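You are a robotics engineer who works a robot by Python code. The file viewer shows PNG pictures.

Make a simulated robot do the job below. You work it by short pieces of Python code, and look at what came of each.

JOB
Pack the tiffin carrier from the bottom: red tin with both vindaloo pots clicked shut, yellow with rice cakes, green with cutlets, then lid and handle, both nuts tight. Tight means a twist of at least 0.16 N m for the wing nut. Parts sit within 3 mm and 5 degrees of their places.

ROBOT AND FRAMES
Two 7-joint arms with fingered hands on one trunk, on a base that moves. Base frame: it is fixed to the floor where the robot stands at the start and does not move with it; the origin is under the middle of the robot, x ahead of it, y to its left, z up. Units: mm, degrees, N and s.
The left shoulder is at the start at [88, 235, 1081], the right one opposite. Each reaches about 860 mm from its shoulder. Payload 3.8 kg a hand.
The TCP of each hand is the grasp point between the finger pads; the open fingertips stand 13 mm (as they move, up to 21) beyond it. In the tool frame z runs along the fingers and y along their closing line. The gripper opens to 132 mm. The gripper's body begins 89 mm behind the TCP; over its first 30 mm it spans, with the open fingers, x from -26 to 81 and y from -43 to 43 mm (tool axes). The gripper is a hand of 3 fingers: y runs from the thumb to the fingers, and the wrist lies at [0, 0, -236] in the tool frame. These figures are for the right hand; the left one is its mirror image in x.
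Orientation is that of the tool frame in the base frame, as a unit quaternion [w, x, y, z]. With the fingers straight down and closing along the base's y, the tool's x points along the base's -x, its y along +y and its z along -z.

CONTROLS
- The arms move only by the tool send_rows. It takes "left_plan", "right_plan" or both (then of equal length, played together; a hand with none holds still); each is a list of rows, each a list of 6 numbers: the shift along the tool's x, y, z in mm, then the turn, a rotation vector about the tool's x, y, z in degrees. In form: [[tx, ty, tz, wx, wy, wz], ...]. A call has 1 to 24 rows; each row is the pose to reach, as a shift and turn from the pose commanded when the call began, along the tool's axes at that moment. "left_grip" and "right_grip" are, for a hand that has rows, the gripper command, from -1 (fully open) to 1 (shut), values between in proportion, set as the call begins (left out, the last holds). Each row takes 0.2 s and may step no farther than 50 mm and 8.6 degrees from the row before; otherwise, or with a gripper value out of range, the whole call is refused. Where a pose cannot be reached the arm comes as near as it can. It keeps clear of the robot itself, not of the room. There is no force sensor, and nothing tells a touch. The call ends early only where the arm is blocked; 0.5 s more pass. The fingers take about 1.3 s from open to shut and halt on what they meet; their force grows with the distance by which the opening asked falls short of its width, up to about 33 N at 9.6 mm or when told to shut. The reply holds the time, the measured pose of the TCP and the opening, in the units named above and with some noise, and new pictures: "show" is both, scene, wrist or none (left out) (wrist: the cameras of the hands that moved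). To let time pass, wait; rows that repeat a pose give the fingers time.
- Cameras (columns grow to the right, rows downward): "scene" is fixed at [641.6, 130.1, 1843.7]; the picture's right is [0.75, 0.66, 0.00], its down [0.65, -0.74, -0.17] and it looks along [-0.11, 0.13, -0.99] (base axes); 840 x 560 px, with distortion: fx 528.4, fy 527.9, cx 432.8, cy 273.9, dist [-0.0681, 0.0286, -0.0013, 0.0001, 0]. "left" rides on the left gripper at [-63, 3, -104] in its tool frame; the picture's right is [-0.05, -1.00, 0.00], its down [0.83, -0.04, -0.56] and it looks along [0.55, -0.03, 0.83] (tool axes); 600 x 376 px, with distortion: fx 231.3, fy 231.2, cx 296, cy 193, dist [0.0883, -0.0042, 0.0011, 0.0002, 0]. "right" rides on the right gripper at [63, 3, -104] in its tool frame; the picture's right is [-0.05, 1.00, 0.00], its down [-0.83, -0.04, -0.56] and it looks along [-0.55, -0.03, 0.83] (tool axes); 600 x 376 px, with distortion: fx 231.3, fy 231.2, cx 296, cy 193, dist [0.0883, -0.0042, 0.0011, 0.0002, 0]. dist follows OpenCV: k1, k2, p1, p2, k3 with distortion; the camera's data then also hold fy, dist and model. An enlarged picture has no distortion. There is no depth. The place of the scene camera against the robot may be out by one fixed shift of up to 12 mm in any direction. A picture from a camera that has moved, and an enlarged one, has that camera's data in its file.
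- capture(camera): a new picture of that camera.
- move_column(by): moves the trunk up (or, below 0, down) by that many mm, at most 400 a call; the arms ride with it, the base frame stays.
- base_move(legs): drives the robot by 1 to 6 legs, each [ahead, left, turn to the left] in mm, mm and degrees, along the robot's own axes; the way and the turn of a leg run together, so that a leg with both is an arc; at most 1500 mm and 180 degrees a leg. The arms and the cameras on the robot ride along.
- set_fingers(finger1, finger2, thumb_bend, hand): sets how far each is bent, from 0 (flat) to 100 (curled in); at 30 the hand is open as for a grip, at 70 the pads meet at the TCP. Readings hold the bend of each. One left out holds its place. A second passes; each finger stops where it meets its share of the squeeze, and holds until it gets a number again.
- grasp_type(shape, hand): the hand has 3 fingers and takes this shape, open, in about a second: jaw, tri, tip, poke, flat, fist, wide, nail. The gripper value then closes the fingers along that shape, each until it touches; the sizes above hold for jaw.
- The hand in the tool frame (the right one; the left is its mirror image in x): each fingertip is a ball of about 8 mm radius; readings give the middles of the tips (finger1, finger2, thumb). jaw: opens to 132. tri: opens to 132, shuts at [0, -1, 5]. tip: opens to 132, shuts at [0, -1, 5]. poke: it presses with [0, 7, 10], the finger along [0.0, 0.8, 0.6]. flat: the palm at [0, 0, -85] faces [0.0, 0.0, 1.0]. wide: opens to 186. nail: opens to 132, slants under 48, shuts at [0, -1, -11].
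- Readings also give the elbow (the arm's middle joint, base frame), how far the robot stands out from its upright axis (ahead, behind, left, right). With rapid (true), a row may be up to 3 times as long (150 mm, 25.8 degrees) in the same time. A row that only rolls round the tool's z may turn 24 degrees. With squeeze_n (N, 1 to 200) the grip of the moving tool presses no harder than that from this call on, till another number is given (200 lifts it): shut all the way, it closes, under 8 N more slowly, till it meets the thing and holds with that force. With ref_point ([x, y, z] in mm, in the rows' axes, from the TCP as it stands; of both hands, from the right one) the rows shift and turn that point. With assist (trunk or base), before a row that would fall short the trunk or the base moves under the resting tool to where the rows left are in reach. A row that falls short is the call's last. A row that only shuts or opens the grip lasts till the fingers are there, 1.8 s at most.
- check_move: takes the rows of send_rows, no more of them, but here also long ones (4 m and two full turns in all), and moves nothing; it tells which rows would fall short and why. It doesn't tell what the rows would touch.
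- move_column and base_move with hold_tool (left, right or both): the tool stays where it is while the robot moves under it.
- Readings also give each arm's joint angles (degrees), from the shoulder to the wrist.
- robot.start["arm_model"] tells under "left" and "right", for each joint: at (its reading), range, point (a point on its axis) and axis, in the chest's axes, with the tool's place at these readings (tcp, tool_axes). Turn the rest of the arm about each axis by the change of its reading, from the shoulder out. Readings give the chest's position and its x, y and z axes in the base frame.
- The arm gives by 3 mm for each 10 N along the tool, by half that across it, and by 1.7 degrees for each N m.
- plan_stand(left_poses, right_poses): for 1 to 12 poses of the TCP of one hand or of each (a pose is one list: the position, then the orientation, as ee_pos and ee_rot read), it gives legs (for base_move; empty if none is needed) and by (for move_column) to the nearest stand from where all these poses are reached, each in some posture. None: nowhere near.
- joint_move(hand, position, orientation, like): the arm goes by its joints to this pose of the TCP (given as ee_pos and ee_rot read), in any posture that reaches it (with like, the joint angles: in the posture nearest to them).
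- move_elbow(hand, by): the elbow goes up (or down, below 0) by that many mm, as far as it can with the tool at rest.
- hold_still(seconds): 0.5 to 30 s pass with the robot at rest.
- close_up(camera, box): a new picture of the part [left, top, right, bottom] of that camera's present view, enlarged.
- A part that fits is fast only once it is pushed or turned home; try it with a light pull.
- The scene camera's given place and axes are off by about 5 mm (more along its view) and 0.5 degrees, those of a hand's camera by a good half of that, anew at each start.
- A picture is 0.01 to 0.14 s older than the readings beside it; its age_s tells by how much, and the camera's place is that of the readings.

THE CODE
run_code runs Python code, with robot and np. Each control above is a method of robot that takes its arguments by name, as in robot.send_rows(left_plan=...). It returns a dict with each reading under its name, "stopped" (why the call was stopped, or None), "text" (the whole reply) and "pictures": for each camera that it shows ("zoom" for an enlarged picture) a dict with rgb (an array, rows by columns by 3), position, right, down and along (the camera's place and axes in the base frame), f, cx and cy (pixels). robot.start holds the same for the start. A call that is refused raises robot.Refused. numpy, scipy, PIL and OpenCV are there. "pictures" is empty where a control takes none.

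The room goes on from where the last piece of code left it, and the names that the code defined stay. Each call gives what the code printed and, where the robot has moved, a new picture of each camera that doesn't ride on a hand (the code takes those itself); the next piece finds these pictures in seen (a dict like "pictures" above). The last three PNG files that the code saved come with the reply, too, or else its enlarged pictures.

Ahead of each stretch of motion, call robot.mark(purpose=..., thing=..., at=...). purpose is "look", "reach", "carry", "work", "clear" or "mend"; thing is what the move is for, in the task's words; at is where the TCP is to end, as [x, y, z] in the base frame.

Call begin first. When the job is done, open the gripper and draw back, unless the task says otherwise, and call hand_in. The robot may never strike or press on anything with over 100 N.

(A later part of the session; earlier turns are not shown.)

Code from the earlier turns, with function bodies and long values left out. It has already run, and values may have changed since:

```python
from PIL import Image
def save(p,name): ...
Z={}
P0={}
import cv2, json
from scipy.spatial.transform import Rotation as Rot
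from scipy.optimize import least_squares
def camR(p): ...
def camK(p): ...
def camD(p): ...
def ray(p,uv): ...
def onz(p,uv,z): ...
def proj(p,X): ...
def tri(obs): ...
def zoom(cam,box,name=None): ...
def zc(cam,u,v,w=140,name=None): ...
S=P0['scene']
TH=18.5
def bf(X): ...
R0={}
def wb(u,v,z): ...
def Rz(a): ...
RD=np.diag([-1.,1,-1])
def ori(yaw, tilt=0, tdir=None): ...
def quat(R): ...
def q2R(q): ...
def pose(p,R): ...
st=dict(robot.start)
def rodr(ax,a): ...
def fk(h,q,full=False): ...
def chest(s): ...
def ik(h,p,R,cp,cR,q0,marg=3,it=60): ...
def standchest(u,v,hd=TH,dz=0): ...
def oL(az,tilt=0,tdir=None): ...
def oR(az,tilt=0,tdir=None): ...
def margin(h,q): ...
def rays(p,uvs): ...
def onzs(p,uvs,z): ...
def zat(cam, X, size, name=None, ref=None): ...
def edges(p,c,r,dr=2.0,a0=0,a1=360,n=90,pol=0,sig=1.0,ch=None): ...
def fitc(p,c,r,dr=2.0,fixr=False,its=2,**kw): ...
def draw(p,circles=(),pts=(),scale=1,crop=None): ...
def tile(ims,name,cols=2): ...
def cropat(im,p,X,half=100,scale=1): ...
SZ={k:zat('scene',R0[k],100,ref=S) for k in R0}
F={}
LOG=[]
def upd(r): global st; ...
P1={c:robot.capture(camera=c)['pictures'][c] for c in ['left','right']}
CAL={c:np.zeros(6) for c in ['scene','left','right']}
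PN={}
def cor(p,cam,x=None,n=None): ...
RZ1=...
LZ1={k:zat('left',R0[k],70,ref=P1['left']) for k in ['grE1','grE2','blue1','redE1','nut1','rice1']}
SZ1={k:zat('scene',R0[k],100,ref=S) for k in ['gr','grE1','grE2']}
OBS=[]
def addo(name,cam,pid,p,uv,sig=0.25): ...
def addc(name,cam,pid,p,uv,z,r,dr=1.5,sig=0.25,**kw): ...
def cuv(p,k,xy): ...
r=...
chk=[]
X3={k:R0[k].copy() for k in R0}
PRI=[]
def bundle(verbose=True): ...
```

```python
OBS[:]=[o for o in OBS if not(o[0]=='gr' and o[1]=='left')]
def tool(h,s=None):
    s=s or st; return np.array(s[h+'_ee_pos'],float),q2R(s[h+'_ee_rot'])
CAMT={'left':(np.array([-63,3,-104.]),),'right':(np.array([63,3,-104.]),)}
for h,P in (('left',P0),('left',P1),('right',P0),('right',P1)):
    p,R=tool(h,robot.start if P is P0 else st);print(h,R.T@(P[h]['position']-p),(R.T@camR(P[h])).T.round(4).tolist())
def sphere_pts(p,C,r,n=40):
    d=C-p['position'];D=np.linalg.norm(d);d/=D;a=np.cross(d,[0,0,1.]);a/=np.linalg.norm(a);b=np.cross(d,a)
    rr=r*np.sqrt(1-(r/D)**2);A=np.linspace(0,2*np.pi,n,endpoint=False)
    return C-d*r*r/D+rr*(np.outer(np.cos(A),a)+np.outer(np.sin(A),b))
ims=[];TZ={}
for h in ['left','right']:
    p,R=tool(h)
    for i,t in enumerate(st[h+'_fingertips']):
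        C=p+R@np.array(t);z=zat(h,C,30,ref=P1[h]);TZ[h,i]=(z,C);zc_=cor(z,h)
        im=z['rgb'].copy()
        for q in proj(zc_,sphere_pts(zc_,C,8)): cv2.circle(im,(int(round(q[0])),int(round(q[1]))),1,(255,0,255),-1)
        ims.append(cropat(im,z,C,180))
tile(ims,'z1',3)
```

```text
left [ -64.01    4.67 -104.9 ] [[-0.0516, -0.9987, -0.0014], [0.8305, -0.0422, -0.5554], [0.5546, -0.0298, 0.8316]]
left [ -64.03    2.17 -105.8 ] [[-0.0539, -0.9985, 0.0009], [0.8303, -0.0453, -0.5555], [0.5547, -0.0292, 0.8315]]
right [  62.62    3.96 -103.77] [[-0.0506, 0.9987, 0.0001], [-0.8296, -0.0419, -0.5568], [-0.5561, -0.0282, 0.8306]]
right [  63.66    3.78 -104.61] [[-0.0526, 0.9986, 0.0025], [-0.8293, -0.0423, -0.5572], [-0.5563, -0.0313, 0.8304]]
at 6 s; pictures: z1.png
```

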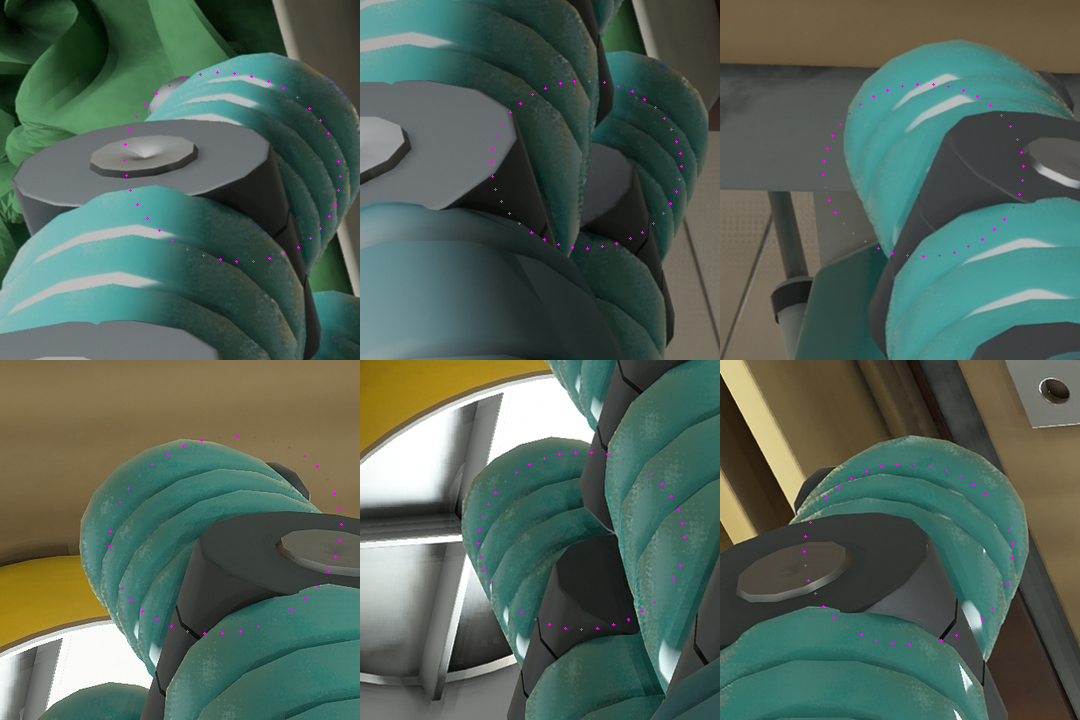

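```python
bundle(False)
CMD={h:tool(h) for h in ['left','right']}
HIST={h:[] for h in CMD}
def dense(start,wps):
    P=[np.array(start[0],float)]+[np.array(w[0],float) for w in wps];Rr=[Rot.from_matrix(start[1])]+[Rot.from_matrix(w[1]) for w in wps]
    bl=[0]+[(w[2] if len(w)>2 else 40) for w in wps];bl[-1]=0
    n=len(P);Ls=[max(np.linalg.norm(P[i+1]-P[i]),1e-6) for i in range(n-1)]
    def at(i,t): return P[i]+(P[i+1]-P[i])*t, Rr[i]*Rot.from_rotvec((Rr[i].inv()*Rr[i+1]).as_rotvec()*t)
    fa=[min(bl[i]/Ls[i],0.5 if bl[i+1] else 0.95) for i in range(n-1)];fb=[min(bl[i+1]/Ls[i],0.5 if bl[i] else 0.95) for i in range(n-1)]
    out=[]
    for i in range(n-1):
        for t in np.linspace(fa[i],1-fb[i],60): out.append(at(i,t))
        if i<n-2 and bl[i+1]>0:
            a=at(i,1-fb[i]);b=at(i+1,fa[i+1]);c=(P[i+1],Rr[i+1]);ra=(c[1].inv()*a[1]).as_rotvec();rb=(c[1].inv()*b[1]).as_rotvec()
            for t in np.linspace(0,1,30)[1:-1]:
                out.append(((1-t)**2*a[0]+2*t*(1-t)*c[0]+t*t*b[0],c[1]*Rot.from_rotvec((1-t)**2*ra+t*t*rb)))
    return np.array([o[0] for o in out]),Rot.concatenate([o[1] for o in out])
def timed(P,Rr,v=42,w=8,v0=12,v1=8,k=0.55):
    dp=np.linalg.norm(np.diff(P,axis=0),axis=1);dr=np.degrees((Rr[:-1].inv()*Rr[1:]).magnitude())
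    ds=np.maximum(dp,dr*v/w);s=np.r_[0,np.cumsum(ds)];sm=(s[1:]+s[:-1])/2
    vv=np.minimum(v,np.minimum(v0*0.7+k*1.6*sm,v1*0.7+k*(s[-1]-sm)))
    return np.r_[0,np.cumsum(ds/vv+1e-9)]
def sample(P,Rr,T,N):
    out=[]
    for t in np.linspace(0,T[-1],N+1)[1:]:
        i=min(np.searchsorted(T,t)-1,len(T)-2);f=(t-T[i])/(T[i+1]-T[i])
        out.append((P[i]+(P[i+1]-P[i])*f,(Rr[i]*Rot.from_rotvec((Rr[i].inv()*Rr[i+1]).as_rotvec()*f)).as_matrix()))
    return out
def torows(start,ps):
    return [[float(x) for x in np.r_[start[1].T@(p-start[0]),np.degrees(Rot.from_matrix(start[1].T@R).as_rotvec())]] for p,R in ps]
def plan(paths,minrows=1,starts=None,**kw):
    D={h:dense((starts or CMD)[h],w) for h,w in paths.items()};T={h:timed(*D[h],**kw) for h in D}
    N=max(minrows,int(np.ceil(max(t[-1] for t in T.values())-1e-3)))
    return {h:sample(*D[h],T[h],N) for h in D}
def check(paths,**kw):
    ps=plan(paths,**kw);N=len(next(iter(ps.values())))
    idx=np.unique(np.linspace(0,N-1,min(N,24)).round().astype(int))
    r=robot.check_move(**{h+'_plan':torows(CMD[h],[ps[h][i] for i in idx]) for h in ps});print(N,'rows;',r['text']);return r
PID=[1];CUR={}
def rep(h):
    p,R=tool(h);e=p-CMD[h][0];er=np.degrees(Rot.from_matrix(R@CMD[h][1].T).as_rotvec())
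    HIST[h].append((CMD[h][0].copy(),CMD[h][1].copy(),p,R))
    print(h,'at',bf(p).round(1),'err',e,er,'w',st[h+'_width'],'q',st[h+'_joint angles'])
def send(ps,grip=None,squeeze=None,**extra):
    N=len(next(iter(ps.values())));nc=(N+23)//24;cuts=np.linspace(0,N,nc+1).round().astype(int)
    for a,b in zip(cuts[:-1],cuts[1:]):
        kw={h+'_plan':torows(CMD[h],ps[h][a:b]) for h in ps};kw.update(extra)
        if grip and a==0:
            for h,g in grip.items(): kw[h+'_grip']=float(g)
        if squeeze is not None and a==0: kw['squeeze_n']=squeeze
        r=upd(robot.send_rows(**kw));PID[0]+=1
        for h in ps: CMD[h]=ps[h][b-1]
        if r.get('stopped'):
            print(r['text'])
            for h in ps: CMD[h]=tool(h)
            raise RuntimeError('stopped')
    for h in ps: rep(h)
    return r
def go(paths,grip=None,squeeze=None,minrows=1,**kw): return send(plan(paths,minrows,**kw),grip,squeeze)
def grip(h,g,squeeze=None): return send({h:[CMD[h]]},{h:g},squeeze)
def gw(w,full=132.): return float(np.clip(1-2*w/full,-1,1))
def mark(purpose,thing,at): robot.mark(purpose=purpose,thing=thing,at=[float(round(x,1)) for x in at])
def azof(a,b): d=b-a;return np.degrees(np.arctan2(d[1],d[0]))-TH
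def atz(p,z): return np.array([p[0],p[1],z],float)
ra=azof(X3['redE1'],X3['redE2']);ba=azof(X3['rodAt'],X3['rodBt']);print(ra,ba)
pl=[(atz(X3['red'],900),oL(ra+42))];pr=[(wb(55,105,960),oR(240))]
check({'left':pl,'right':pr})
check({'left':pl+[(atz(X3['red'],803),oL(ra+42),0),(atz(X3['red'],950),oL(ra+42)),(atz(X3['base'],950),oL(ba+42),0),(atz(X3['base'],810),oL(ba+42))],'right':pr})
check({'right':pr+[(atz(X3['pot1'],785),oR(282),0),(atz(X3['pot1'],880),oR(282),0),(wb(211,256,880),oR(282),0),(wb(211,256,793),oR(282),0)],'left':pl})
```

```text
scene [-0.12 -0.26  0.14  5.35 -5.3   3.85] [0.12 0.13 0.15 2.94 2.78 3.47]
left [-0.04 -0.21 -0.3  -2.68  0.87 -2.27] [0.24 0.18 0.18 1.73 1.98 2.16]
right [ 0.14 -0.08  0.47 -1.93 -0.58  2.07] [0.09 0.13 0.15 1.91 1.87 2.18]
rms 0.11 []
-0.3593140612939081 89.58772967583336
11 rows; every row is in reach
left fingertips at the last pose, as now bent (base frame): [[530.0, 676.0, 895.0], [518.0, 656.0, 895.0], [653.0, 592.0, 896.0]]
right fingertips at the last pose, as now bent (base frame): [[490.0, 32.0, 955.0], [495.0, 56.0, 955.0], [638.0, 14.0, 956.0]]
29 rows; every row is in reach
left fingertips at the last pose, as now bent (base frame): [[631.0, 133.0, 806.0], [652.0, 121.0, 806.0], [716.0, 256.0, 807.0]]
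right fingertips at the last pose, as now bent (base frame): [[490.0, 32.0, 955.0], [495.0, 56.0, 955.0], [638.0, 14.0, 956.0]]
25 rows; every row is in reach
left fingertips at the last pose, as now bent (base frame): [[530.0, 676.0, 895.0], [518.0, 656.0, 895.0], [653.0, 592.0, 896.0]]
right fingertips at the last pose, as now bent (base frame): [[608.0, 174.0, 788.0], [595.0, 194.0, 788.0], [730.0, 259.0, 789.0]]
at 6 s; pictures: scene
```

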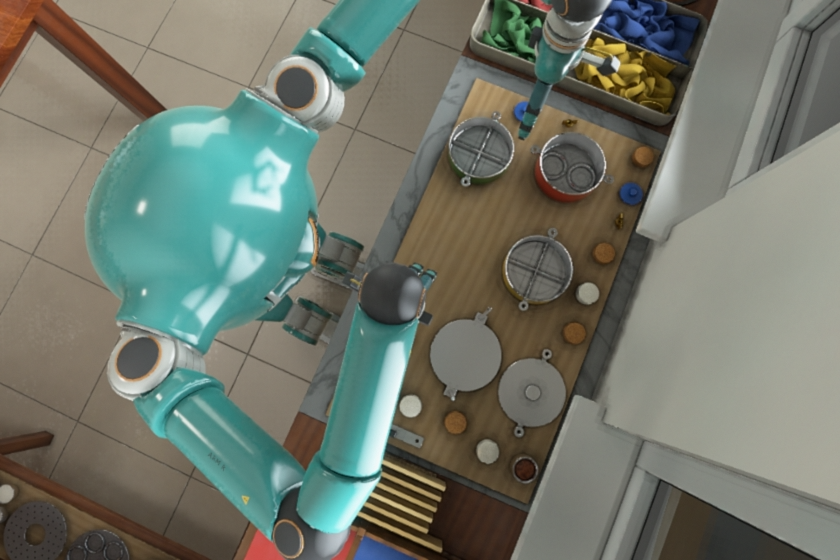

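```python
mark('reach','red tin',atz(X3['red'],890))
r=upd(robot.grasp_type(shape='wide',hand='left'));print(r['left_width'],r['left_fingertips'],r['left_bend']);rep('left');rep('right')
pl=[(atz(X3['red'],890),oL(ra+42))];pr=[(wb(55,105,950),oR(245))]
r=go({'left':pl,'right':pr},grip={'left':gw(166,186),'right':gw(68)})
print(r['left_fingertips'],r['right_fingertips'],r['chest position'],r['left_elbow'],r['right_elbow'])
def cap(c,name=None):
    p=robot.capture(camera=c)['pictures'][c];CUR[c]=p
    if name: Image.fromarray(p['rgb']).resize((p['rgb'].shape[1]*2,p['rgb'].shape[0]*2),Image.LANCZOS).save(name+'.png')
    return p
P2={c:cap(c,c) for c in ['left','right']}
```

```text
185.8 [[-12.1, 102.4, -11.8], [11.6, 101.8, -11.5], [-0.6, -102.0, -15.1]] [2.0, 2.0, 0.0]
left at [ 152.3  639.4 1075.9] err [0.  0.1 0.1] [0. 0. 0.] w 185.8 q [111.9, 100.7, -52.3, 101.3, -67.8, 115.2, -55.1]
right at [  88.6  235.  1028.6] err [0. 0. 0.] [0. 0. 0.] w 132.0 q [126.8, 44.0, -57.9, 110.1, 112.1, -104.7, 9.6]
left at [266.7 666.1 889.6] err [ 1.91 -0.2  -0.4 ] [-0.06  0.1   0.02] w 168.3 q [94.6, 88.4, -62.8, 86.7, -82.7, 91.1, -24.4]
right at [ 53.  102.7 948.7] err [-1.22 -2.79 -1.3 ] [-0.08  0.09 -0.15] w 67.4 q [109.3, 68.3, -53.4, 135.3, 109.4, -99.3, -62.2]
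[[-12.8, 91.5, -5.6], [12.0, 91.0, -6.5], [0.4, -92.0, -6.6]] [[12.2, 41.8, 5.3], [-12.0, 41.7, 4.9], [-0.2, -42.5, 4.3]] [237.2, 78.4, 1074.6] [292.0, 628.0, 1116.9] [643.0, -253.0, 1127.4]
at 10 s; pictures: scene, left.png, right.png
```

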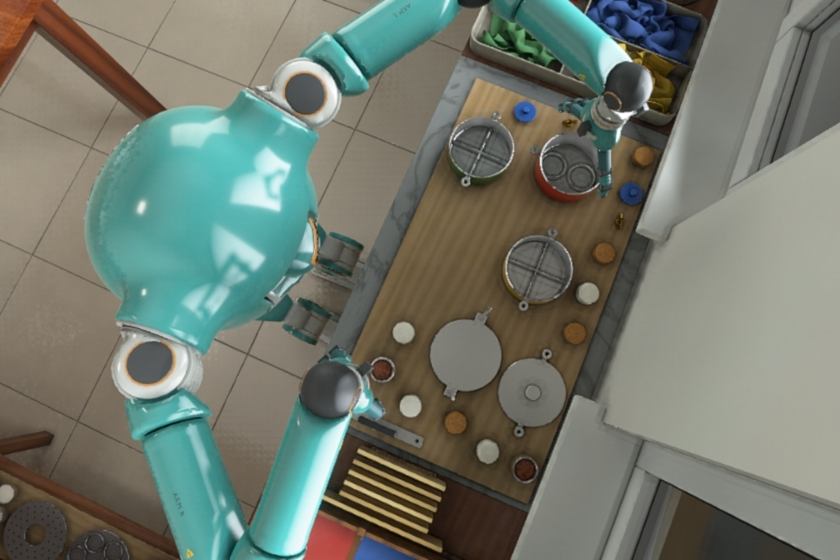

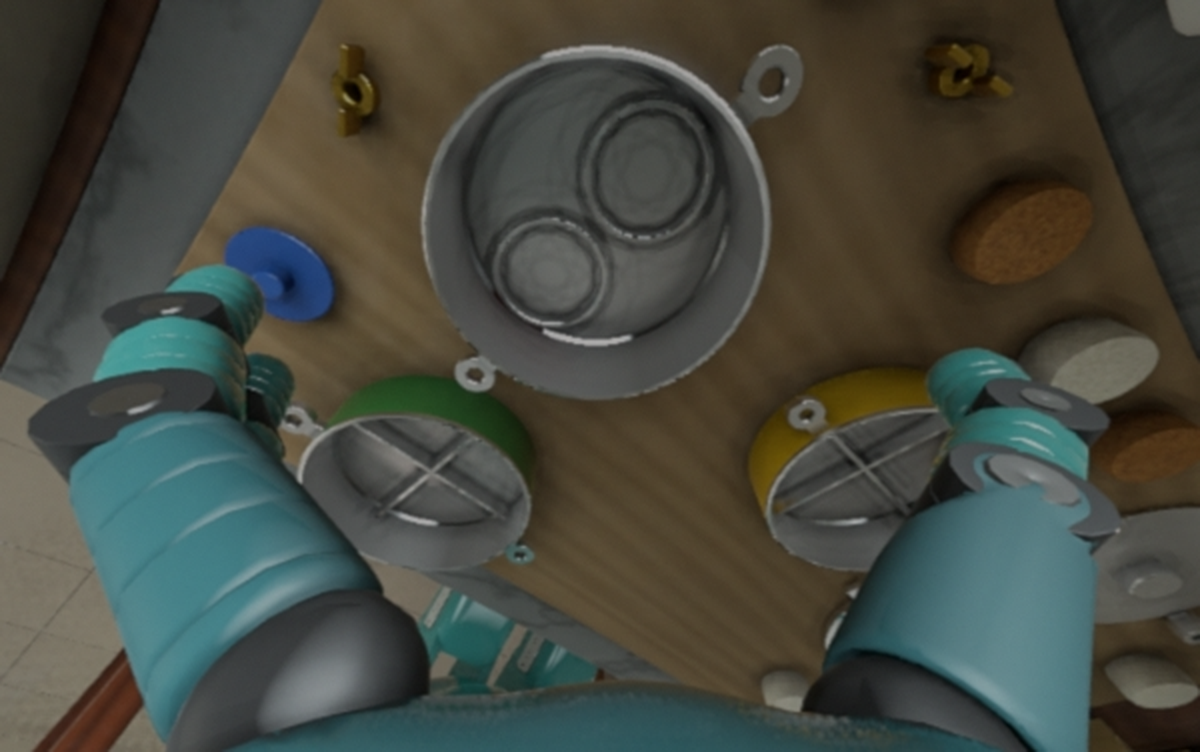

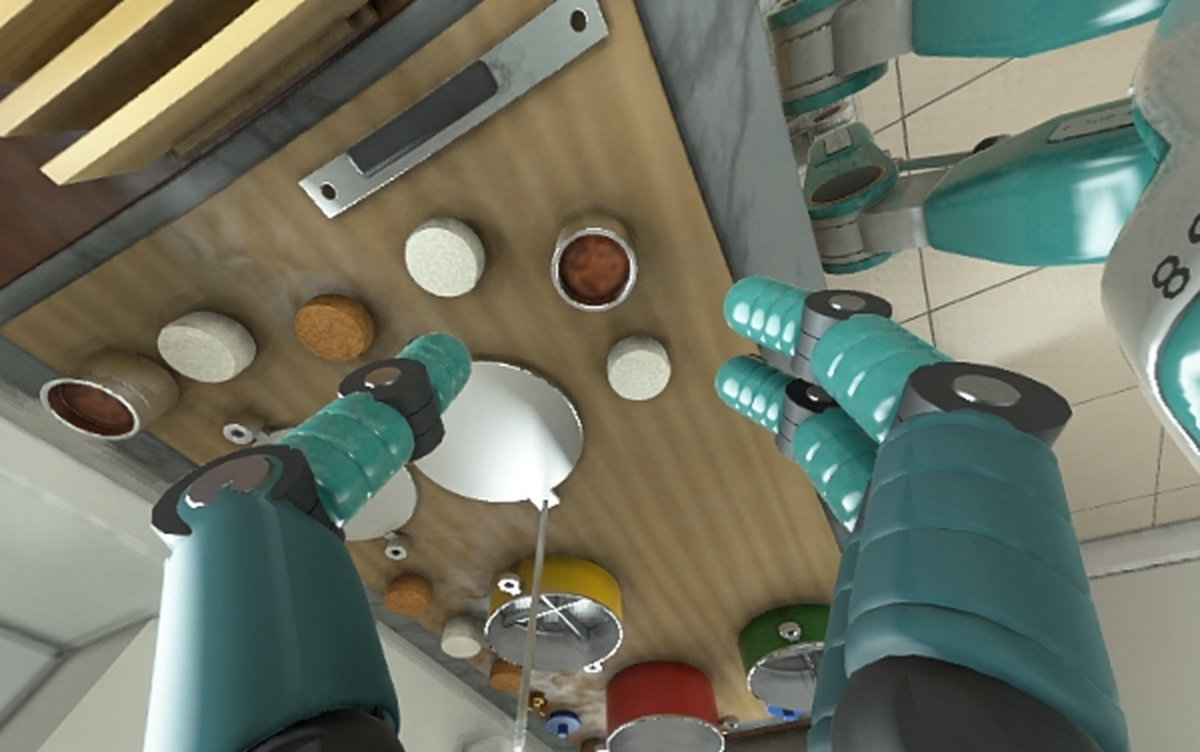

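```python
RAD={'h1':(3.9,1),'h2':(3.9,1),'pot1':(24.6,-1),'pot2':(24.6,-1),'blue1d':(24.4,-1),'base':(72.3,-1),'lid':(68,-1),'red':(68,-1),'yel':(68,-1),'gr':(68,-1)}
for k in ['lidE1','lidE2','yelE1','yelE2','redE1','redE2','grE1','grE2']: RAD[k]=(9.45,0)
def look(cam,names,add=True,dr=2.5,sig=0.3,pid=None,**kw):
    pid=pid or cam[0]+str(PID[0]);p0=cap(cam);out={}
    for k in names:
        r,pol=RAD[k];z=zat(cam,X3[k],max(40,2.8*r),ref=p0);zc_=cor(z,cam)
        kk=dict(pol=pol,**kw)
        if k.startswith('blue'): kk['ch']=[-1,0,1]
        f=fitc(zc_,X3[k],r,dr,its=3,**kk);out[k]=f
        print(k,'d',(f['c']-X3[k])[:2],'r',round(f['r'],2),f['n'],round(f['rms'],2))
        im=draw(zc_,[(f['c'],f['r'])]);chk.append(cropat(im,zc_,f['c'],150))
        if add and f['n']>=45: addo(k,cam,pid if cam!='scene' else None,z,proj(zc_,f['c'])[0],sig)
    return out
chk=[]
o=look('left',['redE1','redE2','red','yelE2','grE1','grE2']);o=look('right',['h1','h2','pot1','pot2','lidE1','lidE2','yelE1'])
tile(chk,'z1',5);chk=[]
for h,P in (('left',P2),('right',P2)):
    p,R=tool(h);print(h,R.T@(P[h]['position']-p),(R.T@camR(P[h])).T.round(4).tolist())
bundle()
```

```text
redE1 d [0.8  1.79] r 9.27 74 0.14
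redE2 d [0.25 0.94] r 9.34 70 0.09
red d [0.4  1.69] r 67.34 67 0.15
yelE2 d [-0.2  2.1] r 9.41 71 0.07
grE1 d [1.12 2.52] r 9.42 69 0.12
grE2 d [ 2.78 -0.71] r 9.3 24 0.17
h1 d [-1.27 -0.68] r 3.86 90 0.07
h2 d [-1.51 -0.8 ] r 4.23 81 0.09
pot1 d [-1.15 -1.15] r 24.32 89 0.09
pot2 d [-3.98 -1.63] r 24.19 67 0.07
lidE1 d [-0.64 -0.8 ] r 7.34 25 0.17
lidE2 d [-0.67 -1.17] r 7.36 29 0.16
yelE1 d [-1.11  0.25] r 7.86 28 0.21
left [ -62.74    2.77 -104.01] [[-0.051, -0.9987, 0.0004], [0.8312, -0.0426, -0.5543], [0.5536, -0.0279, 0.8323]]
right [  62.61    3.93 -103.7 ] [[-0.0513, 0.9987, -0.0], [-0.8307, -0.0427, -0.555], [-0.5543, -0.0285, 0.8318]]
scene [-0.13 -0.31  0.12  5.75 -5.08  2.03] [0.11 0.12 0.09 2.35 2.19 2.48]
left [-0.06 -0.17 -0.35 -3.09  0.99 -2.13] [0.16 0.15 0.11 1.09 1.47 1.84]
right [ 0.14 -0.18  0.41 -2.22 -0.84  1.76] [0.09 0.09 0.1  0.72 1.29 1.81]
base [677.09 189.95 761.65] [0.69 0.64 2.28] [210.75 221.99 761.65]
blue1d [431.32 677.98 761.85] [0.95 0.94 2.41] [132.53 762.79 761.85]
gr [419.4  537.85 795.83] [0.75 0.75 2.36] [ 76.76 633.68 795.83]
grE1 [443.24 459.28 789.89] [0.67 0.64 2.13] [ 74.44 551.61 789.89]
grE2 [395.64 616.46 789.9 ] [0.8  0.8  2.13] [ 79.18 715.77 789.9 ]
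h1 [559.56 -53.69 758.72] [0.77 0.78 2.23] [ 21.98  28.24 758.72]
h2 [715.71  -2.92 758.72] [0.82 0.8  2.22] [186.17  26.83 758.72]
lid [827.1  221.08 757.95] [0.86 0.77 2.22] [362.88 203.92 757.95]
lidE1 [855.05 143.9  770.43] [0.93 0.82 2.19] [364.89 121.85 770.43]
lidE2 [799.14 298.29 770.42] [0.84 0.76 2.19] [360.87 286.01 770.42]
pot1 [571.32  57.44 790.27] [0.66 0.65 2.19] [ 68.39 129.89 790.27]
pot2 [906.27  96.91 790.27] [1.   0.9  2.19] [398.55  61.04 790.27]
red [587.05 629.9  812.04] [0.81 0.82 2.17] [264.95 667.78 812.04]
redE1 [508.97 604.31 805.99] [0.76 0.75 2.13] [182.78 668.28 805.99]
redE2 [665.12 655.24 806.01] [0.87 0.9  2.13] [347.03 667.03 806.01]
rodAt [702.57 112.03 938.36] [0.81 0.7  2.14] [210.18 140.01 938.36]
rodBt [651.5  267.94 938.36] [0.73 0.64 2.14] [211.22 304.07 938.36]
yel [674.31 416.63 795.84] [0.7  0.73 2.7 ] [280.03 437.84 795.84]
yelE1 [699.98 338.67 789.89] [0.73 0.67 2.12] [279.64 355.76 789.89]
yelE2 [648.61 494.59 789.87] [0.76 0.73 2.13] [280.4  519.92 789.87]
rms 0.11 []
at 10 s; pictures: z1.png
```

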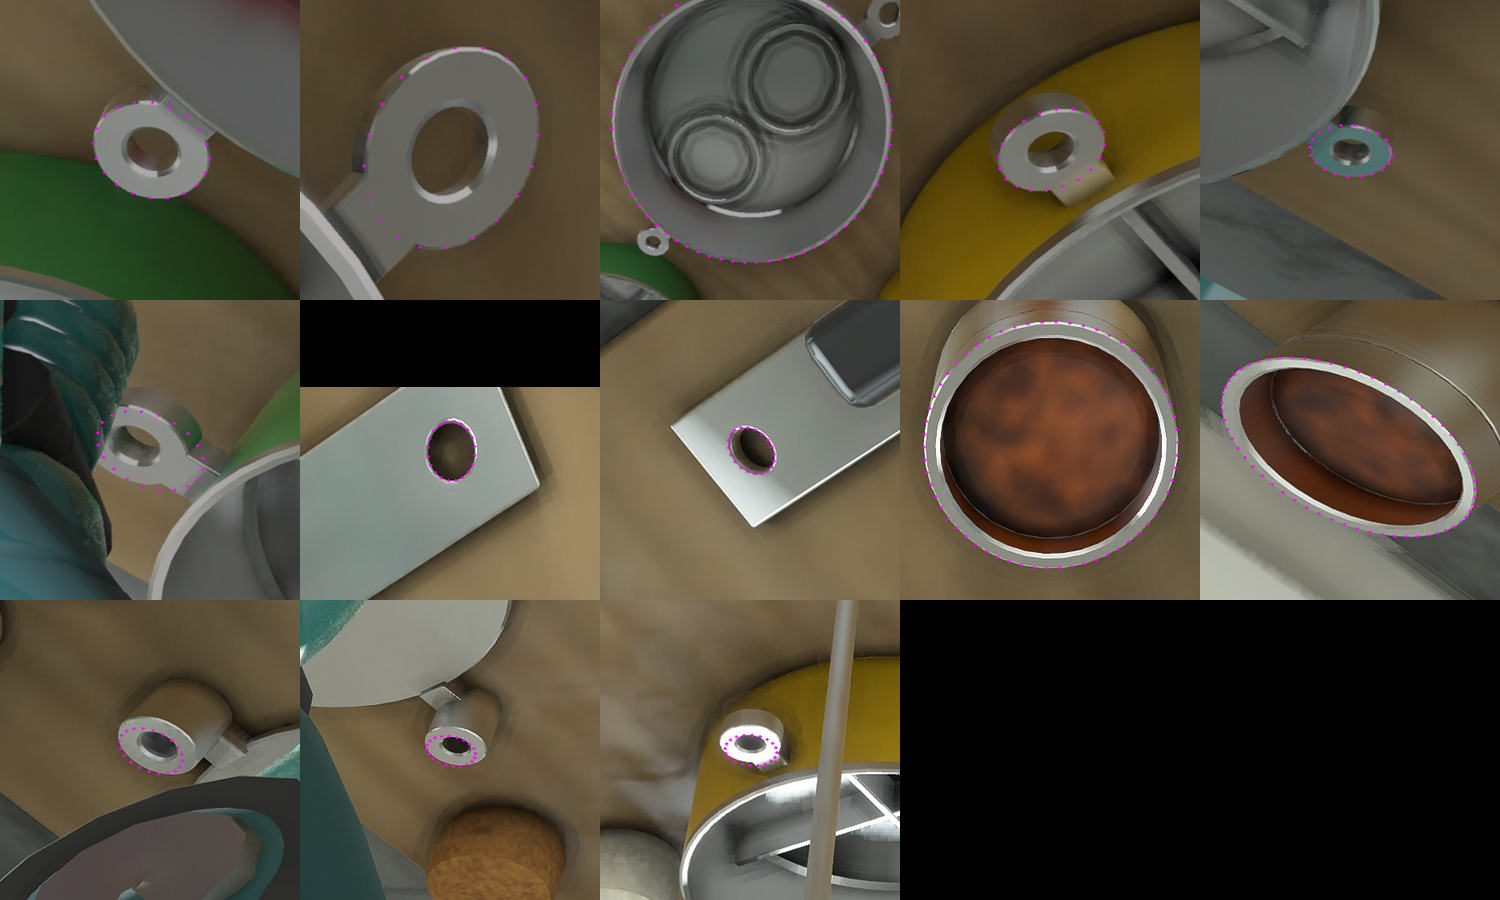

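```python
print(PN)
MT={'left':np.array([-63,3,-104.]),'right':np.array([63,3,-104.])}
def orth(M): U_,_,Vt=np.linalg.svd(M);return U_@Vt
MR={'left':orth(np.array([[-0.0517,-0.9987,0],[0.8304,-0.043,-0.5554],[0.5547,-0.0287,0.8316]]).T),'right':orth(np.array([[-0.0517,0.9987,0],[-0.8304,-0.043,-0.5554],[-0.5547,-0.0287,0.8316]]).T)}
def camtool(h,p):
    p=p.get('raw',p);R=camR(p)@MR[h].T;return np.array(p['position'])-R@MT[h],R
for h in ['left','right']:
    for P,s in ((P0,robot.start),(P1,LOG[0]),(P2,st)):
        p,R=camtool(h,P[h]);pt,Rt=tool(h,s);cp,cR=chest(s);pf,Rf=fk(h,s[h+'_joint angles']);pf=cR@pf+cp
        print(h,p,np.degrees(Rot.from_matrix(R@RD.T).as_rotvec()),'read',pt-p,np.degrees(Rot.from_matrix(Rt@R.T).as_rotvec()),'fk',pf-p)
    print('cmd',CMD[h][0],np.degrees(Rot.from_matrix(CMD[h][1]@RD.T).as_rotvec()))
def intool(h,p):
    # picture with its pose expressed in the tool frame
    q=dict(p.get('raw',p));q['position']=MT[h].copy();q['right'],q['down'],q['along']=MR[h].T;q.pop('raw',None);return cor(q,h)
def onx(p,uv,x): o,d=ray(p,uv);return o+d*(x-o[0])/d[0]
pt=intool('right',P2['right'])
for n,uv,x in [('f1 dist',(848,302),21),('f1 mid',(985,388),22.5),('f2 dist',(815,397),-3),('th dist',(383,376),9),('th mid',(228,480),11)]:
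    print(n,onx(pt,np.array(uv)/2-.25,x))
pt=intool('right',P1['right'])
for n,uv,x in [('f1 dist',(947,301),21),('f1 mid',(1008,394),22.5),('th dist',(273,383),9),('th mid',(240,476),11)]:
    print(n,onx(pt,np.array(uv)/2-.25,x))
zc('scene',350,385,140,'z1')
```

```text
{'l0': array([ 0.  ,  0.03,  0.01,  0.12, -0.03,  0.02]), 'l1': array([ 0.02, -0.05, -0.02, -0.25, -0.07, -0.03]), 'r0': array([-0.05,  0.  , -0.03, -0.04,  0.1 , -0.08]), 'r1': array([ 0.1 ,  0.04,  0.07, -0.01, -0.27,  0.32]), 'l2': array([-0.03,  0.01, -0.01,  0.03,  0.13, -0.03]), 'r2': array([-0.04, -0.05, -0.02, -0.01,  0.14, -0.21])}
left [ 423.42  398.54 1077.59] [-0.08 -0.01  0.11] read [-1.02 -1.54 -0.89] [0.08 0.01 0.  ] fk [-1.08 -0.7  -1.8 ]
left [ 490.43  566.55 1077.61] [ 0.05  0.02 16.56] read [-1.23  0.55 -1.81] [-0.05 -0.02 -0.13] fk [ 0.29  1.65 -1.12]
left [589.26 628.72 889.52] [ 0.06  0.06 60.12] read [-0.06  0.18  0.08] [-0.08  0.02  0.04] fk [ 1.05  0.71 -0.38]
cmd [587.29 629.1  890.  ] [ 0.    0.   60.14]
right [ 372.76   -7.79 1028.57] [ 0.1   0.02 -0.16] read [-0.56 -1.01  0.13] [ 0.01  0.1  -0.07] fk [-1.81 -0.62 -0.86]
right [ 556.53  163.8  1029.35] [-0.02 -0.14 16.39] read [ 0.57 -0.3  -0.75] [0.11 0.15 0.05] fk [ 0.12  0.26 -0.94]
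right [564.38  27.25 948.37] [-0.02  0.15 83.37] read [ 0.92 -0.45  0.33] [ 0.03 -0.01 -0.02] fk [1.74 1.86 0.69]
cmd [566.52  29.59 950.  ] [ 0.  -0.  83.5]
f1 dist [ 21.    50.03 -12.8 ]
f1 mid [ 22.5   52.38 -46.44]
f2 dist [ -3.    48.93 -11.89]
th dist [  9.   -49.65 -12.29]
th mid [ 11.   -60.55 -45.54]
f1 dist [ 21.    66.66 -15.37]
f1 mid [ 22.5   54.06 -48.02]
th dist [  9.   -73.17 -12.99]
th mid [ 11.   -59.23 -44.78]
at 10 s; pictures: z1.png
```

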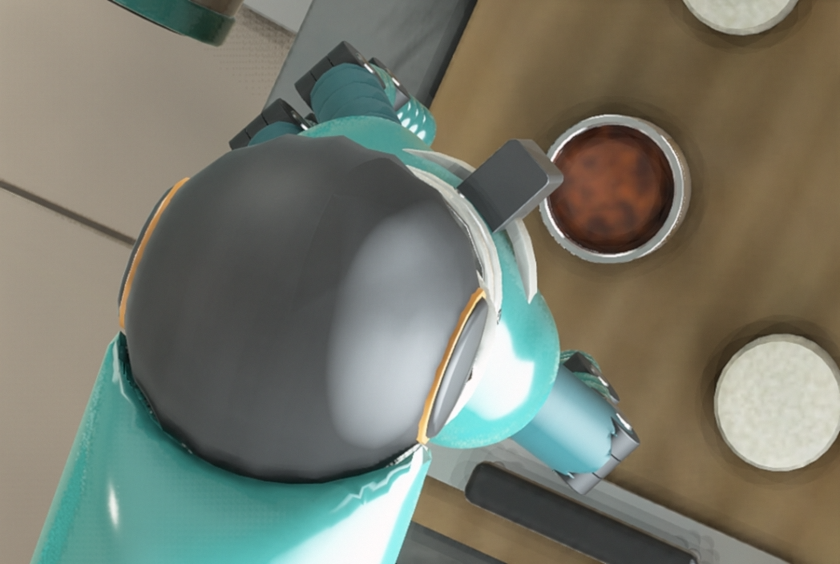

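```python
pt=intool('left',P2['left'])
for xo in (7,8,9):
  for n,uv,x in [('f1 dist',(171,308),-12-xo),('f1 mid',(126,397),-13.5-xo),('th dist',(1045,398),-xo),('th mid',(1030,480),-xo-1.5)]:
    print(xo,n,onx(pt,np.array(uv)/2-.25,x))
z=zc('scene',590,135,140,'z1');zs=cor(z,'scene')
z2=zat('left',X3['red'],150,'z2')
z3=zoom('left',[0,110,200,235],'z3')
```

```text
7 f1 dist [-19.    84.86 -20.24]
7 f1 mid [-20.5   68.39 -50.63]
7 th dist [ -7.   -94.59 -17.92]
7 th mid [ -8.5  -69.59 -45.96]
8 f1 dist [-20.    83.08 -22.19]
8 f1 mid [-21.5   66.93 -51.93]
8 th dist [ -8.   -92.8  -19.49]
8 th mid [ -9.5  -68.21 -47.06]
9 f1 dist [-21.    81.29 -24.14]
9 f1 mid [-22.5   65.47 -53.24]
9 th dist [ -9.   -91.01 -21.07]
9 th mid [-10.5  -66.82 -48.17]
at 10 s; pictures: z1.png, z2.png, z3.png
```

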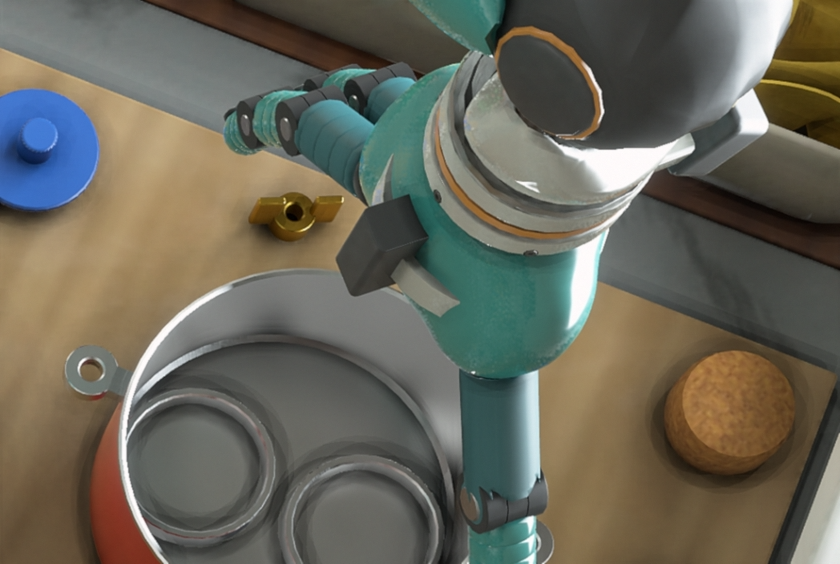

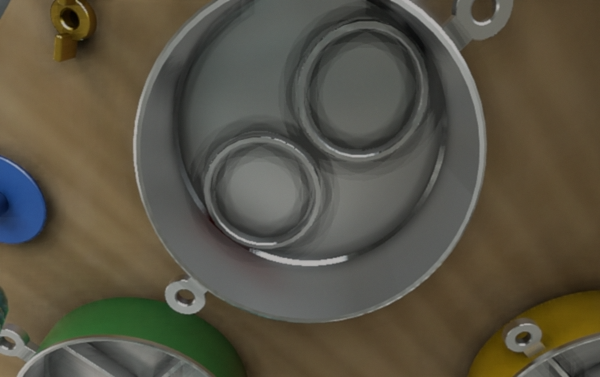

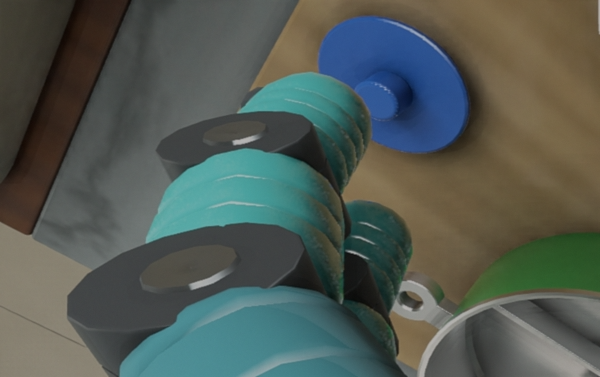

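```python
p,R=camtool('left',P2['left']);z3c=cor(z3,'left')
for n,a,b in [('mid',(287,129),(188,266)),('dist',(247,129),(236,133))]:
    X,e=tri([(zs,a),(z3c,b)]);print(n,R.T@(X-p),e)
ims=[]
for zz in (zs,z3c):
    im=zz['rgb'].copy()
    for t in st['left_fingertips'][:2]:
        for q in proj(zz,sphere_pts(zz,p+R@np.array(t),8)): cv2.circle(im,(int(round(q[0])),int(round(q[1]))),1,(255,0,255),-1)
    ims.append(im)
ims[0]=cv2.resize(ims[0][30:220,180:480],None,fx=2,fy=2,interpolation=cv2.INTER_CUBIC)
tile(ims,'z1',2)
```

```text
mid [  1.14  86.46 -23.79] [9.198493062365309, 9.198493062365179]
dist [ -1.04 105.03  12.18] [9.054887721649402, 9.054887721649392]
at 10 s; pictures: z1.png
```

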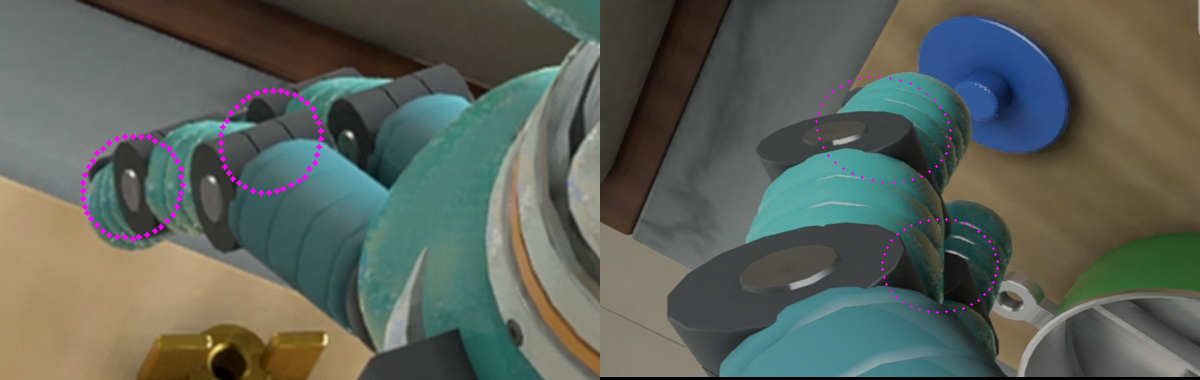

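```python
def rayT(pp,uv): o,d=ray(pp,uv);return R.T@(o-p),R.T@d
for n,a,b in [('mid',(287,129),(188,266)),('dist',(247,129),(236,133))]:
    for xo in (18,20,22,24,26):
        o,d=rayT(zs,a);A=o+d*(xo-o[0])/d[0];o,d=rayT(z3c,b);B=o+d*(-xo-o[0])/d[0];print(n,xo,A,B)
```

```text
mid 18 [ 18.    67.71 -49.4 ] [-18.    71.63 -47.69]
mid 20 [ 20.    65.84 -54.14] [-20.    68.73 -50.28]
mid 22 [ 22.    63.97 -58.88] [-22.    65.83 -52.88]
mid 24 [ 24.    62.09 -63.62] [-24.    62.93 -55.47]
mid 26 [ 26.    60.22 -68.36] [-26.    60.03 -58.06]
dist 18 [ 18.    83.41 -20.35] [-18.    88.26 -17.69]
dist 20 [ 20.    81.45 -25.24] [-20.    84.62 -21.61]
dist 22 [ 22.    79.5  -30.14] [-22.    80.99 -25.54]
dist 24 [ 24.    77.54 -35.03] [-24.    77.35 -29.46]
dist 26 [ 26.    75.59 -39.92] [-26.    73.72 -33.38]
at 10 s; pictures: none, as the robot has not moved
```

```python
def sync(h,quiet=False):
    p=cap(h);pc,Rc=camtool(h,p);pr_,Rr_=tool(h);m=0.8*pc+0.2*pr_
    Rm=Rot.concatenate([Rot.from_matrix(x) for x in (Rc,Rr_,CMD[h][1])]).mean([1,.7,1]).as_matrix()
    if not quiet: print(h,'sync',m-CMD[h][0],np.degrees(Rot.from_matrix(Rc@CMD[h][1].T).as_rotvec()),'read-cam',pr_-pc)
    CMD[h]=(m,Rm);return p
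sync('left');sync('right')
ra=azof(X3['redE1'],X3['redE2']);Rg=oL(ra+42);pg=atz(X3['red'],803)+Rg[:,1]*1.0
mark('reach','red tin',pg)
go({'left':[(pg,Rg)]});sync('left')
r=grip('left',1,squeeze=18);print(r['left_fingertips'],r['left_bend'])
p=cap('left','left')
```

```text
left sync [ 1.96 -0.34 -0.47] [ 0.02  0.08 -0.02] read-cam [-0.06  0.18  0.08]
right sync [-1.95 -2.43 -1.56] [-0.1   0.09 -0.13] read-cam [ 0.92 -0.45  0.33]
left at [263.8 666.6 805.4] err [ 0.12 -2.    2.4 ] [-0.14 -0.21 -0.06] w 165.2 q [87.3, 86.8, -67.3, 87.9, -84.9, 79.2, -24.1]
left sync [ 0.39 -1.59  2.7 ] [-0.12 -0.27 -0.02] read-cam [-0.33 -0.51 -0.38]
left at [263.5 668.8 802.9] err [-1.27  1.6  -2.8 ] [ 0.18  0.21 -0.04] w 80.5 q [87.4, 86.7, -67.4, 87.8, -85.1, 79.4, -24.0]
[[-12.5, 23.1, 5.1], [11.8, 31.1, 6.4], [0.2, -96.2, -9.9]] [61.0, 56.0, 31.0]
at 17 s; pictures: scene, left.png
```

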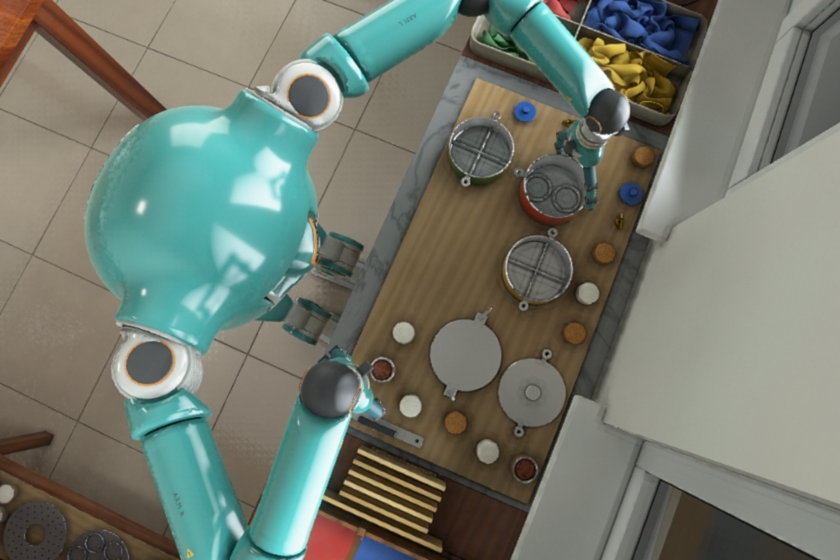

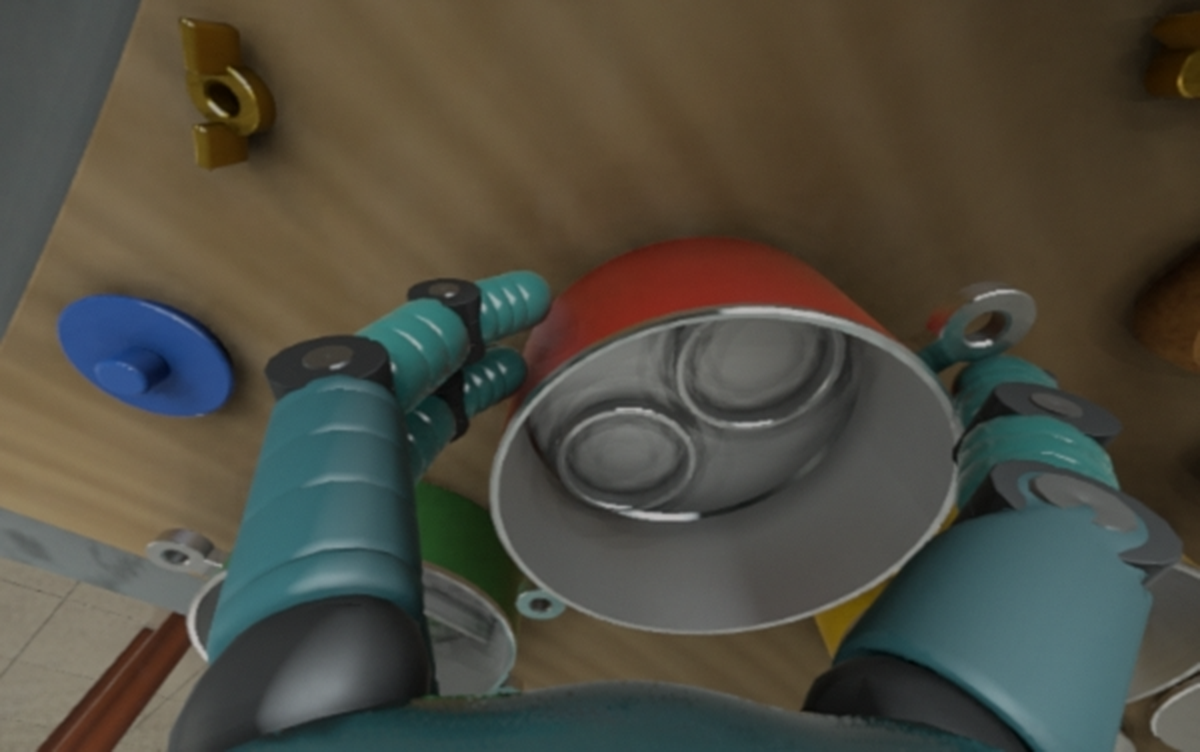

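```python
z=zc('scene',562,190,140,'z1')
z2=zoom('left',[380,110,600,250],'z2')
for l in LOG[-3:]: print({k:l[k] for k in ['clock','left_width','left_bend','left_fingertips','left_shape']})
print(LOG[-1]['text'])
```

```text
{'clock': 9.7, 'left_width': 168.3, 'left_bend': [14.0, 14.0, 0.0], 'left_fingertips': [[-12.8, 91.5, -5.6], [12.0, 91.0, -6.5], [0.4, -92.0, -6.6]], 'left_shape': 'wide'}
{'clock': 11.4, 'left_width': 165.2, 'left_bend': [14.0, 14.0, 1.0], 'left_fingertips': [[-12.8, 91.5, -5.6], [12.0, 91.0, -6.5], [0.4, -94.9, -7.7]], 'left_shape': 'wide'}
{'clock': 16.7, 'left_width': 80.5, 'left_bend': [61.0, 56.0, 31.0], 'left_fingertips': [[-12.5, 23.1, 5.1], [11.8, 31.1, 6.4], [0.2, -96.2, -9.9]], 'left_shape': 'wide'}
clock: 16.7
left_ee_pos: [585.3, 630.4, 802.9]
left_ee_rot: [0.0, -0.5, 0.866, 0.001]
left_width: 80.5
left_shape: wide
left_bend: [61.0, 56.0, 31.0]
left_fingertips: [[-12.5, 23.1, 5.1], [11.8, 31.1, 6.4], [0.2, -96.2, -9.9]]
left_joint angles: [87.4, 86.7, -67.4, 87.8, -85.1, 79.4, -24.0]
left_elbow: [290.0, 630.6, 1092.0]
right_ee_pos: [565.2, 27.1, 948.9]
right_ee_rot: [0.0, -0.664, 0.747, 0.0]
right_width: 67.4
right_shape: jaw
right_bend: [50.0, 50.0, 49.0]
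right_fingertips: [[12.2, 41.8, 5.3], [-12.0, 41.7, 4.9], [-0.2, -42.5, 4.3]]
right_joint angles: [109.3, 68.2, -53.5, 135.2, 109.3, -99.3, -62.2]
right_elbow: [643.0, -253.0, 1127.4]
left joints allow a turn about the tool's z of: [140.0, -190.0]
trunk travel left (down, up): [-375.0, 107.0]
robot x, y, heading: [196.7, 66.1, 16.6]
stands out: [613.0, 280.0, 583.0, 503.0]
chest position: [235.7, 77.5, 1074.7]
chest axes: [[0.8567, 0.2534, -0.4492], [-0.2836, 0.9589, 0.0], [0.4308, 0.1274, 0.8934]]
at 17 s; pictures: z1.png, z2.png
```

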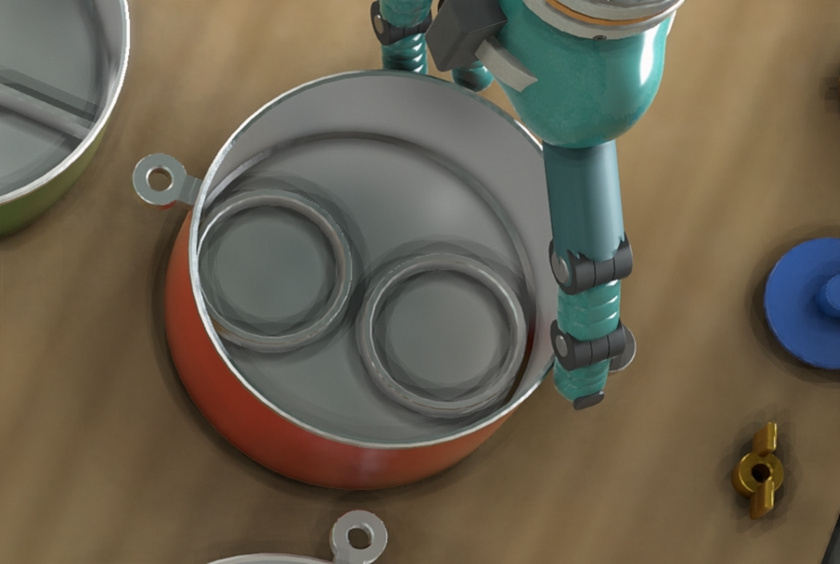

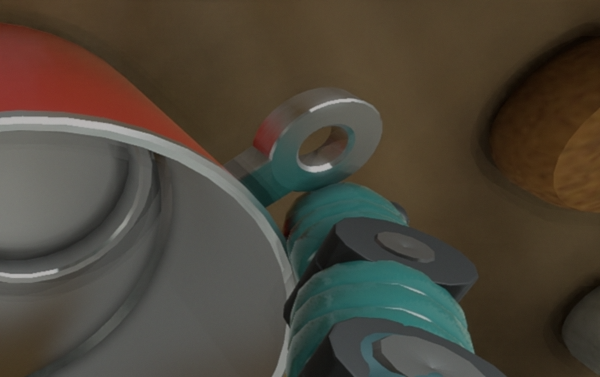

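```python
zs=cor(z,'scene');pl=cap('left');p,R=camtool('left',pl)
f=fitc(zs,onz(zs,(383,260),812),68,4,pol=-1,n=180,its=3);print(f['c'],f['r'],f['n'],R.T@(f['c']-p))
zl=cor(zoom('left',[220,120,540,320]),'left')
for zz in (806,812,816):
    g=fitc(zl,atz(f['c'],zz),68,5,pol=0,n=180,its=3);print(zz,g['c'],g['r'],g['n'],g['rms'])
e1=fitc(zs,onz(zs,(159,180),806),9.45,1.5);print('E1',e1['c'],R.T@(e1['c']-p))
z2c=cor(z2,'left');e2=fitc(z2c,onz(z2c,(327,146),806),9.45,1.5);print('E2',e2['c'],e2['r'],R.T@(e2['c']-p),np.linalg.norm(e1['c']-e2['c']))
ims=[]
for zz in (zs,zl):
    im=draw(zz,[(f['c'],68),(e1['c'],9.45),(e2['c'],9.45)])
    for t in st['left_fingertips']:
        for q in proj(zz,sphere_pts(zz,p+R@np.array(t),8)): cv2.circle(im,(int(round(q[0])),int(round(q[1]))),1,(255,255,0),-1)
    ims.append(im)
tile(ims,'z1',2)
for t in st['left_fingertips']: X=p+R@np.array(t);print(X,np.linalg.norm((X-f['c'])[:2]))
print(fitc(cor(zat('scene',X3['yelE2'],60),'scene'),X3['yelE2'],9.45,1.5,pol=-1)['c'],X3['yelE2'])
```

```text
[592.98 570.3  812.  ] 68.14313191452892 123 [ 47.29 -36.15  -6.22]
806 [592.43 562.74 806.  ] 71.09744041988924 87 0.21267886736200484
812 [592.67 568.41 812.  ] 68.35059866400665 112 0.1643885815764596
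816 [593.43 573.16 816.  ] 65.62300711756517 114 0.16214432897293718
E1 [515.42 542.63 806.  ] [109.98  17.24  -0.22]
E2 [671.28 596.92 806.  ] 9.59165584250442 [-14.85 -90.72  -0.22] 165.04146096880334
[571.47 651.69 800.69] 84.17981730307743
[552.41 634.63 799.39] 76.04526699346717
[668.51 581.14 815.68] 76.31037550886174
[648.86 494.52 789.87] [648.61 494.59 789.87]
at 17 s; pictures: z1.png
```

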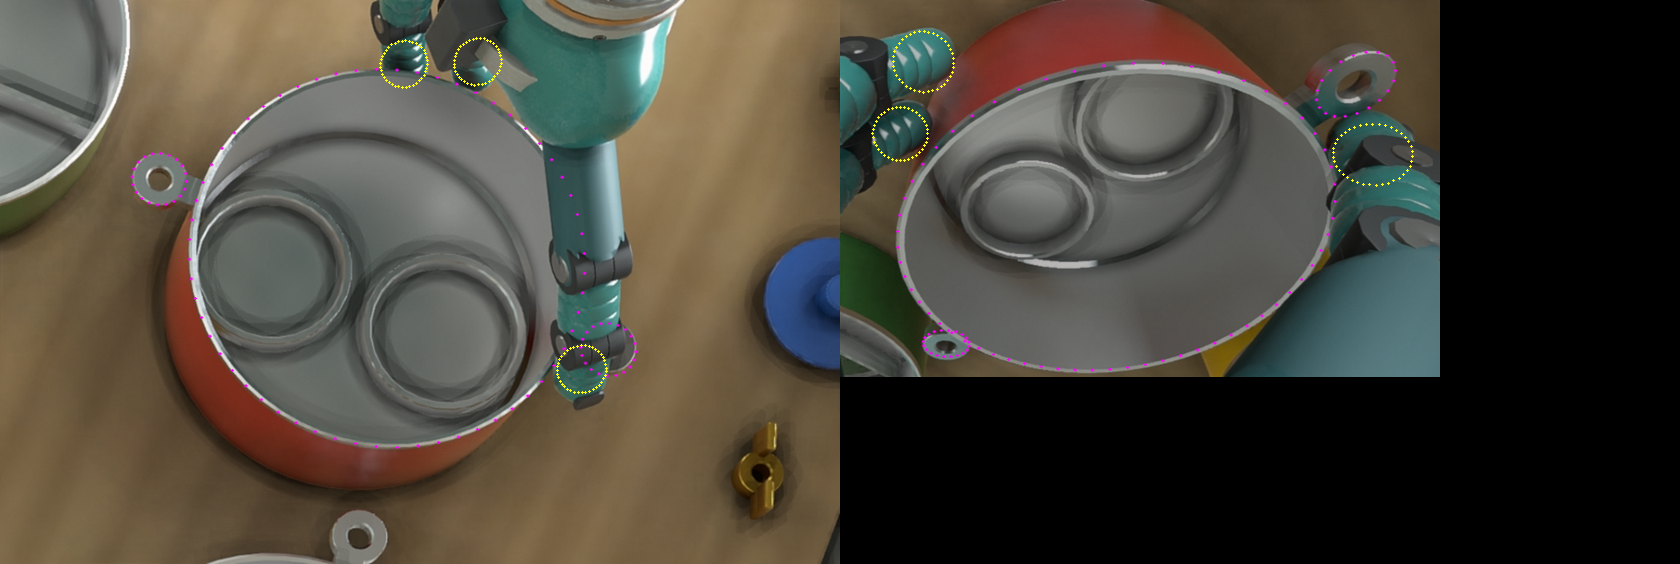

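```python
OBS[:]=[o for o in OBS]  # keep the old observations under their names
def hand(h): print(h,'clock',st['clock'],'w',st[h+'_width'],'bend',st[h+'_bend'],st[h+'_fingertips'])
mark('mend','red tin',CMD['left'][0])
r=grip('left',gw(166,186));hand('left')
pl=sync('left');Image.fromarray(pl['rgb']).resize((1200,752),Image.LANCZOS).save('left.png')
zs=cor(zat('scene',[593,570,812],150),'scene')
f=fitc(zs,[593,570.3,812],68,5,pol=-1,n=180,its=3);print(f['c'],f['r'],f['n'])
e1=fitc(zs,f['c']+[-77.6,-27.7,-6],9.45,2.5,its=3);print(e1['c'],e1['n'])
tile([draw(zs,[(f['c'],68),(e1['c'],9.45)])],'z1',1)
```

```text
left at [263.4 668.8 802.9] err [-1.37  1.6  -2.8 ] [ 0.18  0.21 -0.04] w 165.1 q [87.4, 86.7, -67.4, 87.8, -85.1, 79.5, -24.0]
left clock 18.0 w 165.1 bend [14.0, 14.0, 3.0] [[-12.1, 91.0, -5.8], [11.9, 91.9, -5.9], [-0.1, -91.6, -7.1]]
left sync [-1.5   0.81 -0.56] [0.1  0.19 0.05] read-cam [ 0.16  0.98 -2.8 ]
[591.1  571.21 812.  ] 68.34642469653073 33
[513.17 544.18 806.  ] 43
at 18 s; pictures: scene, left.png, z1.png
```

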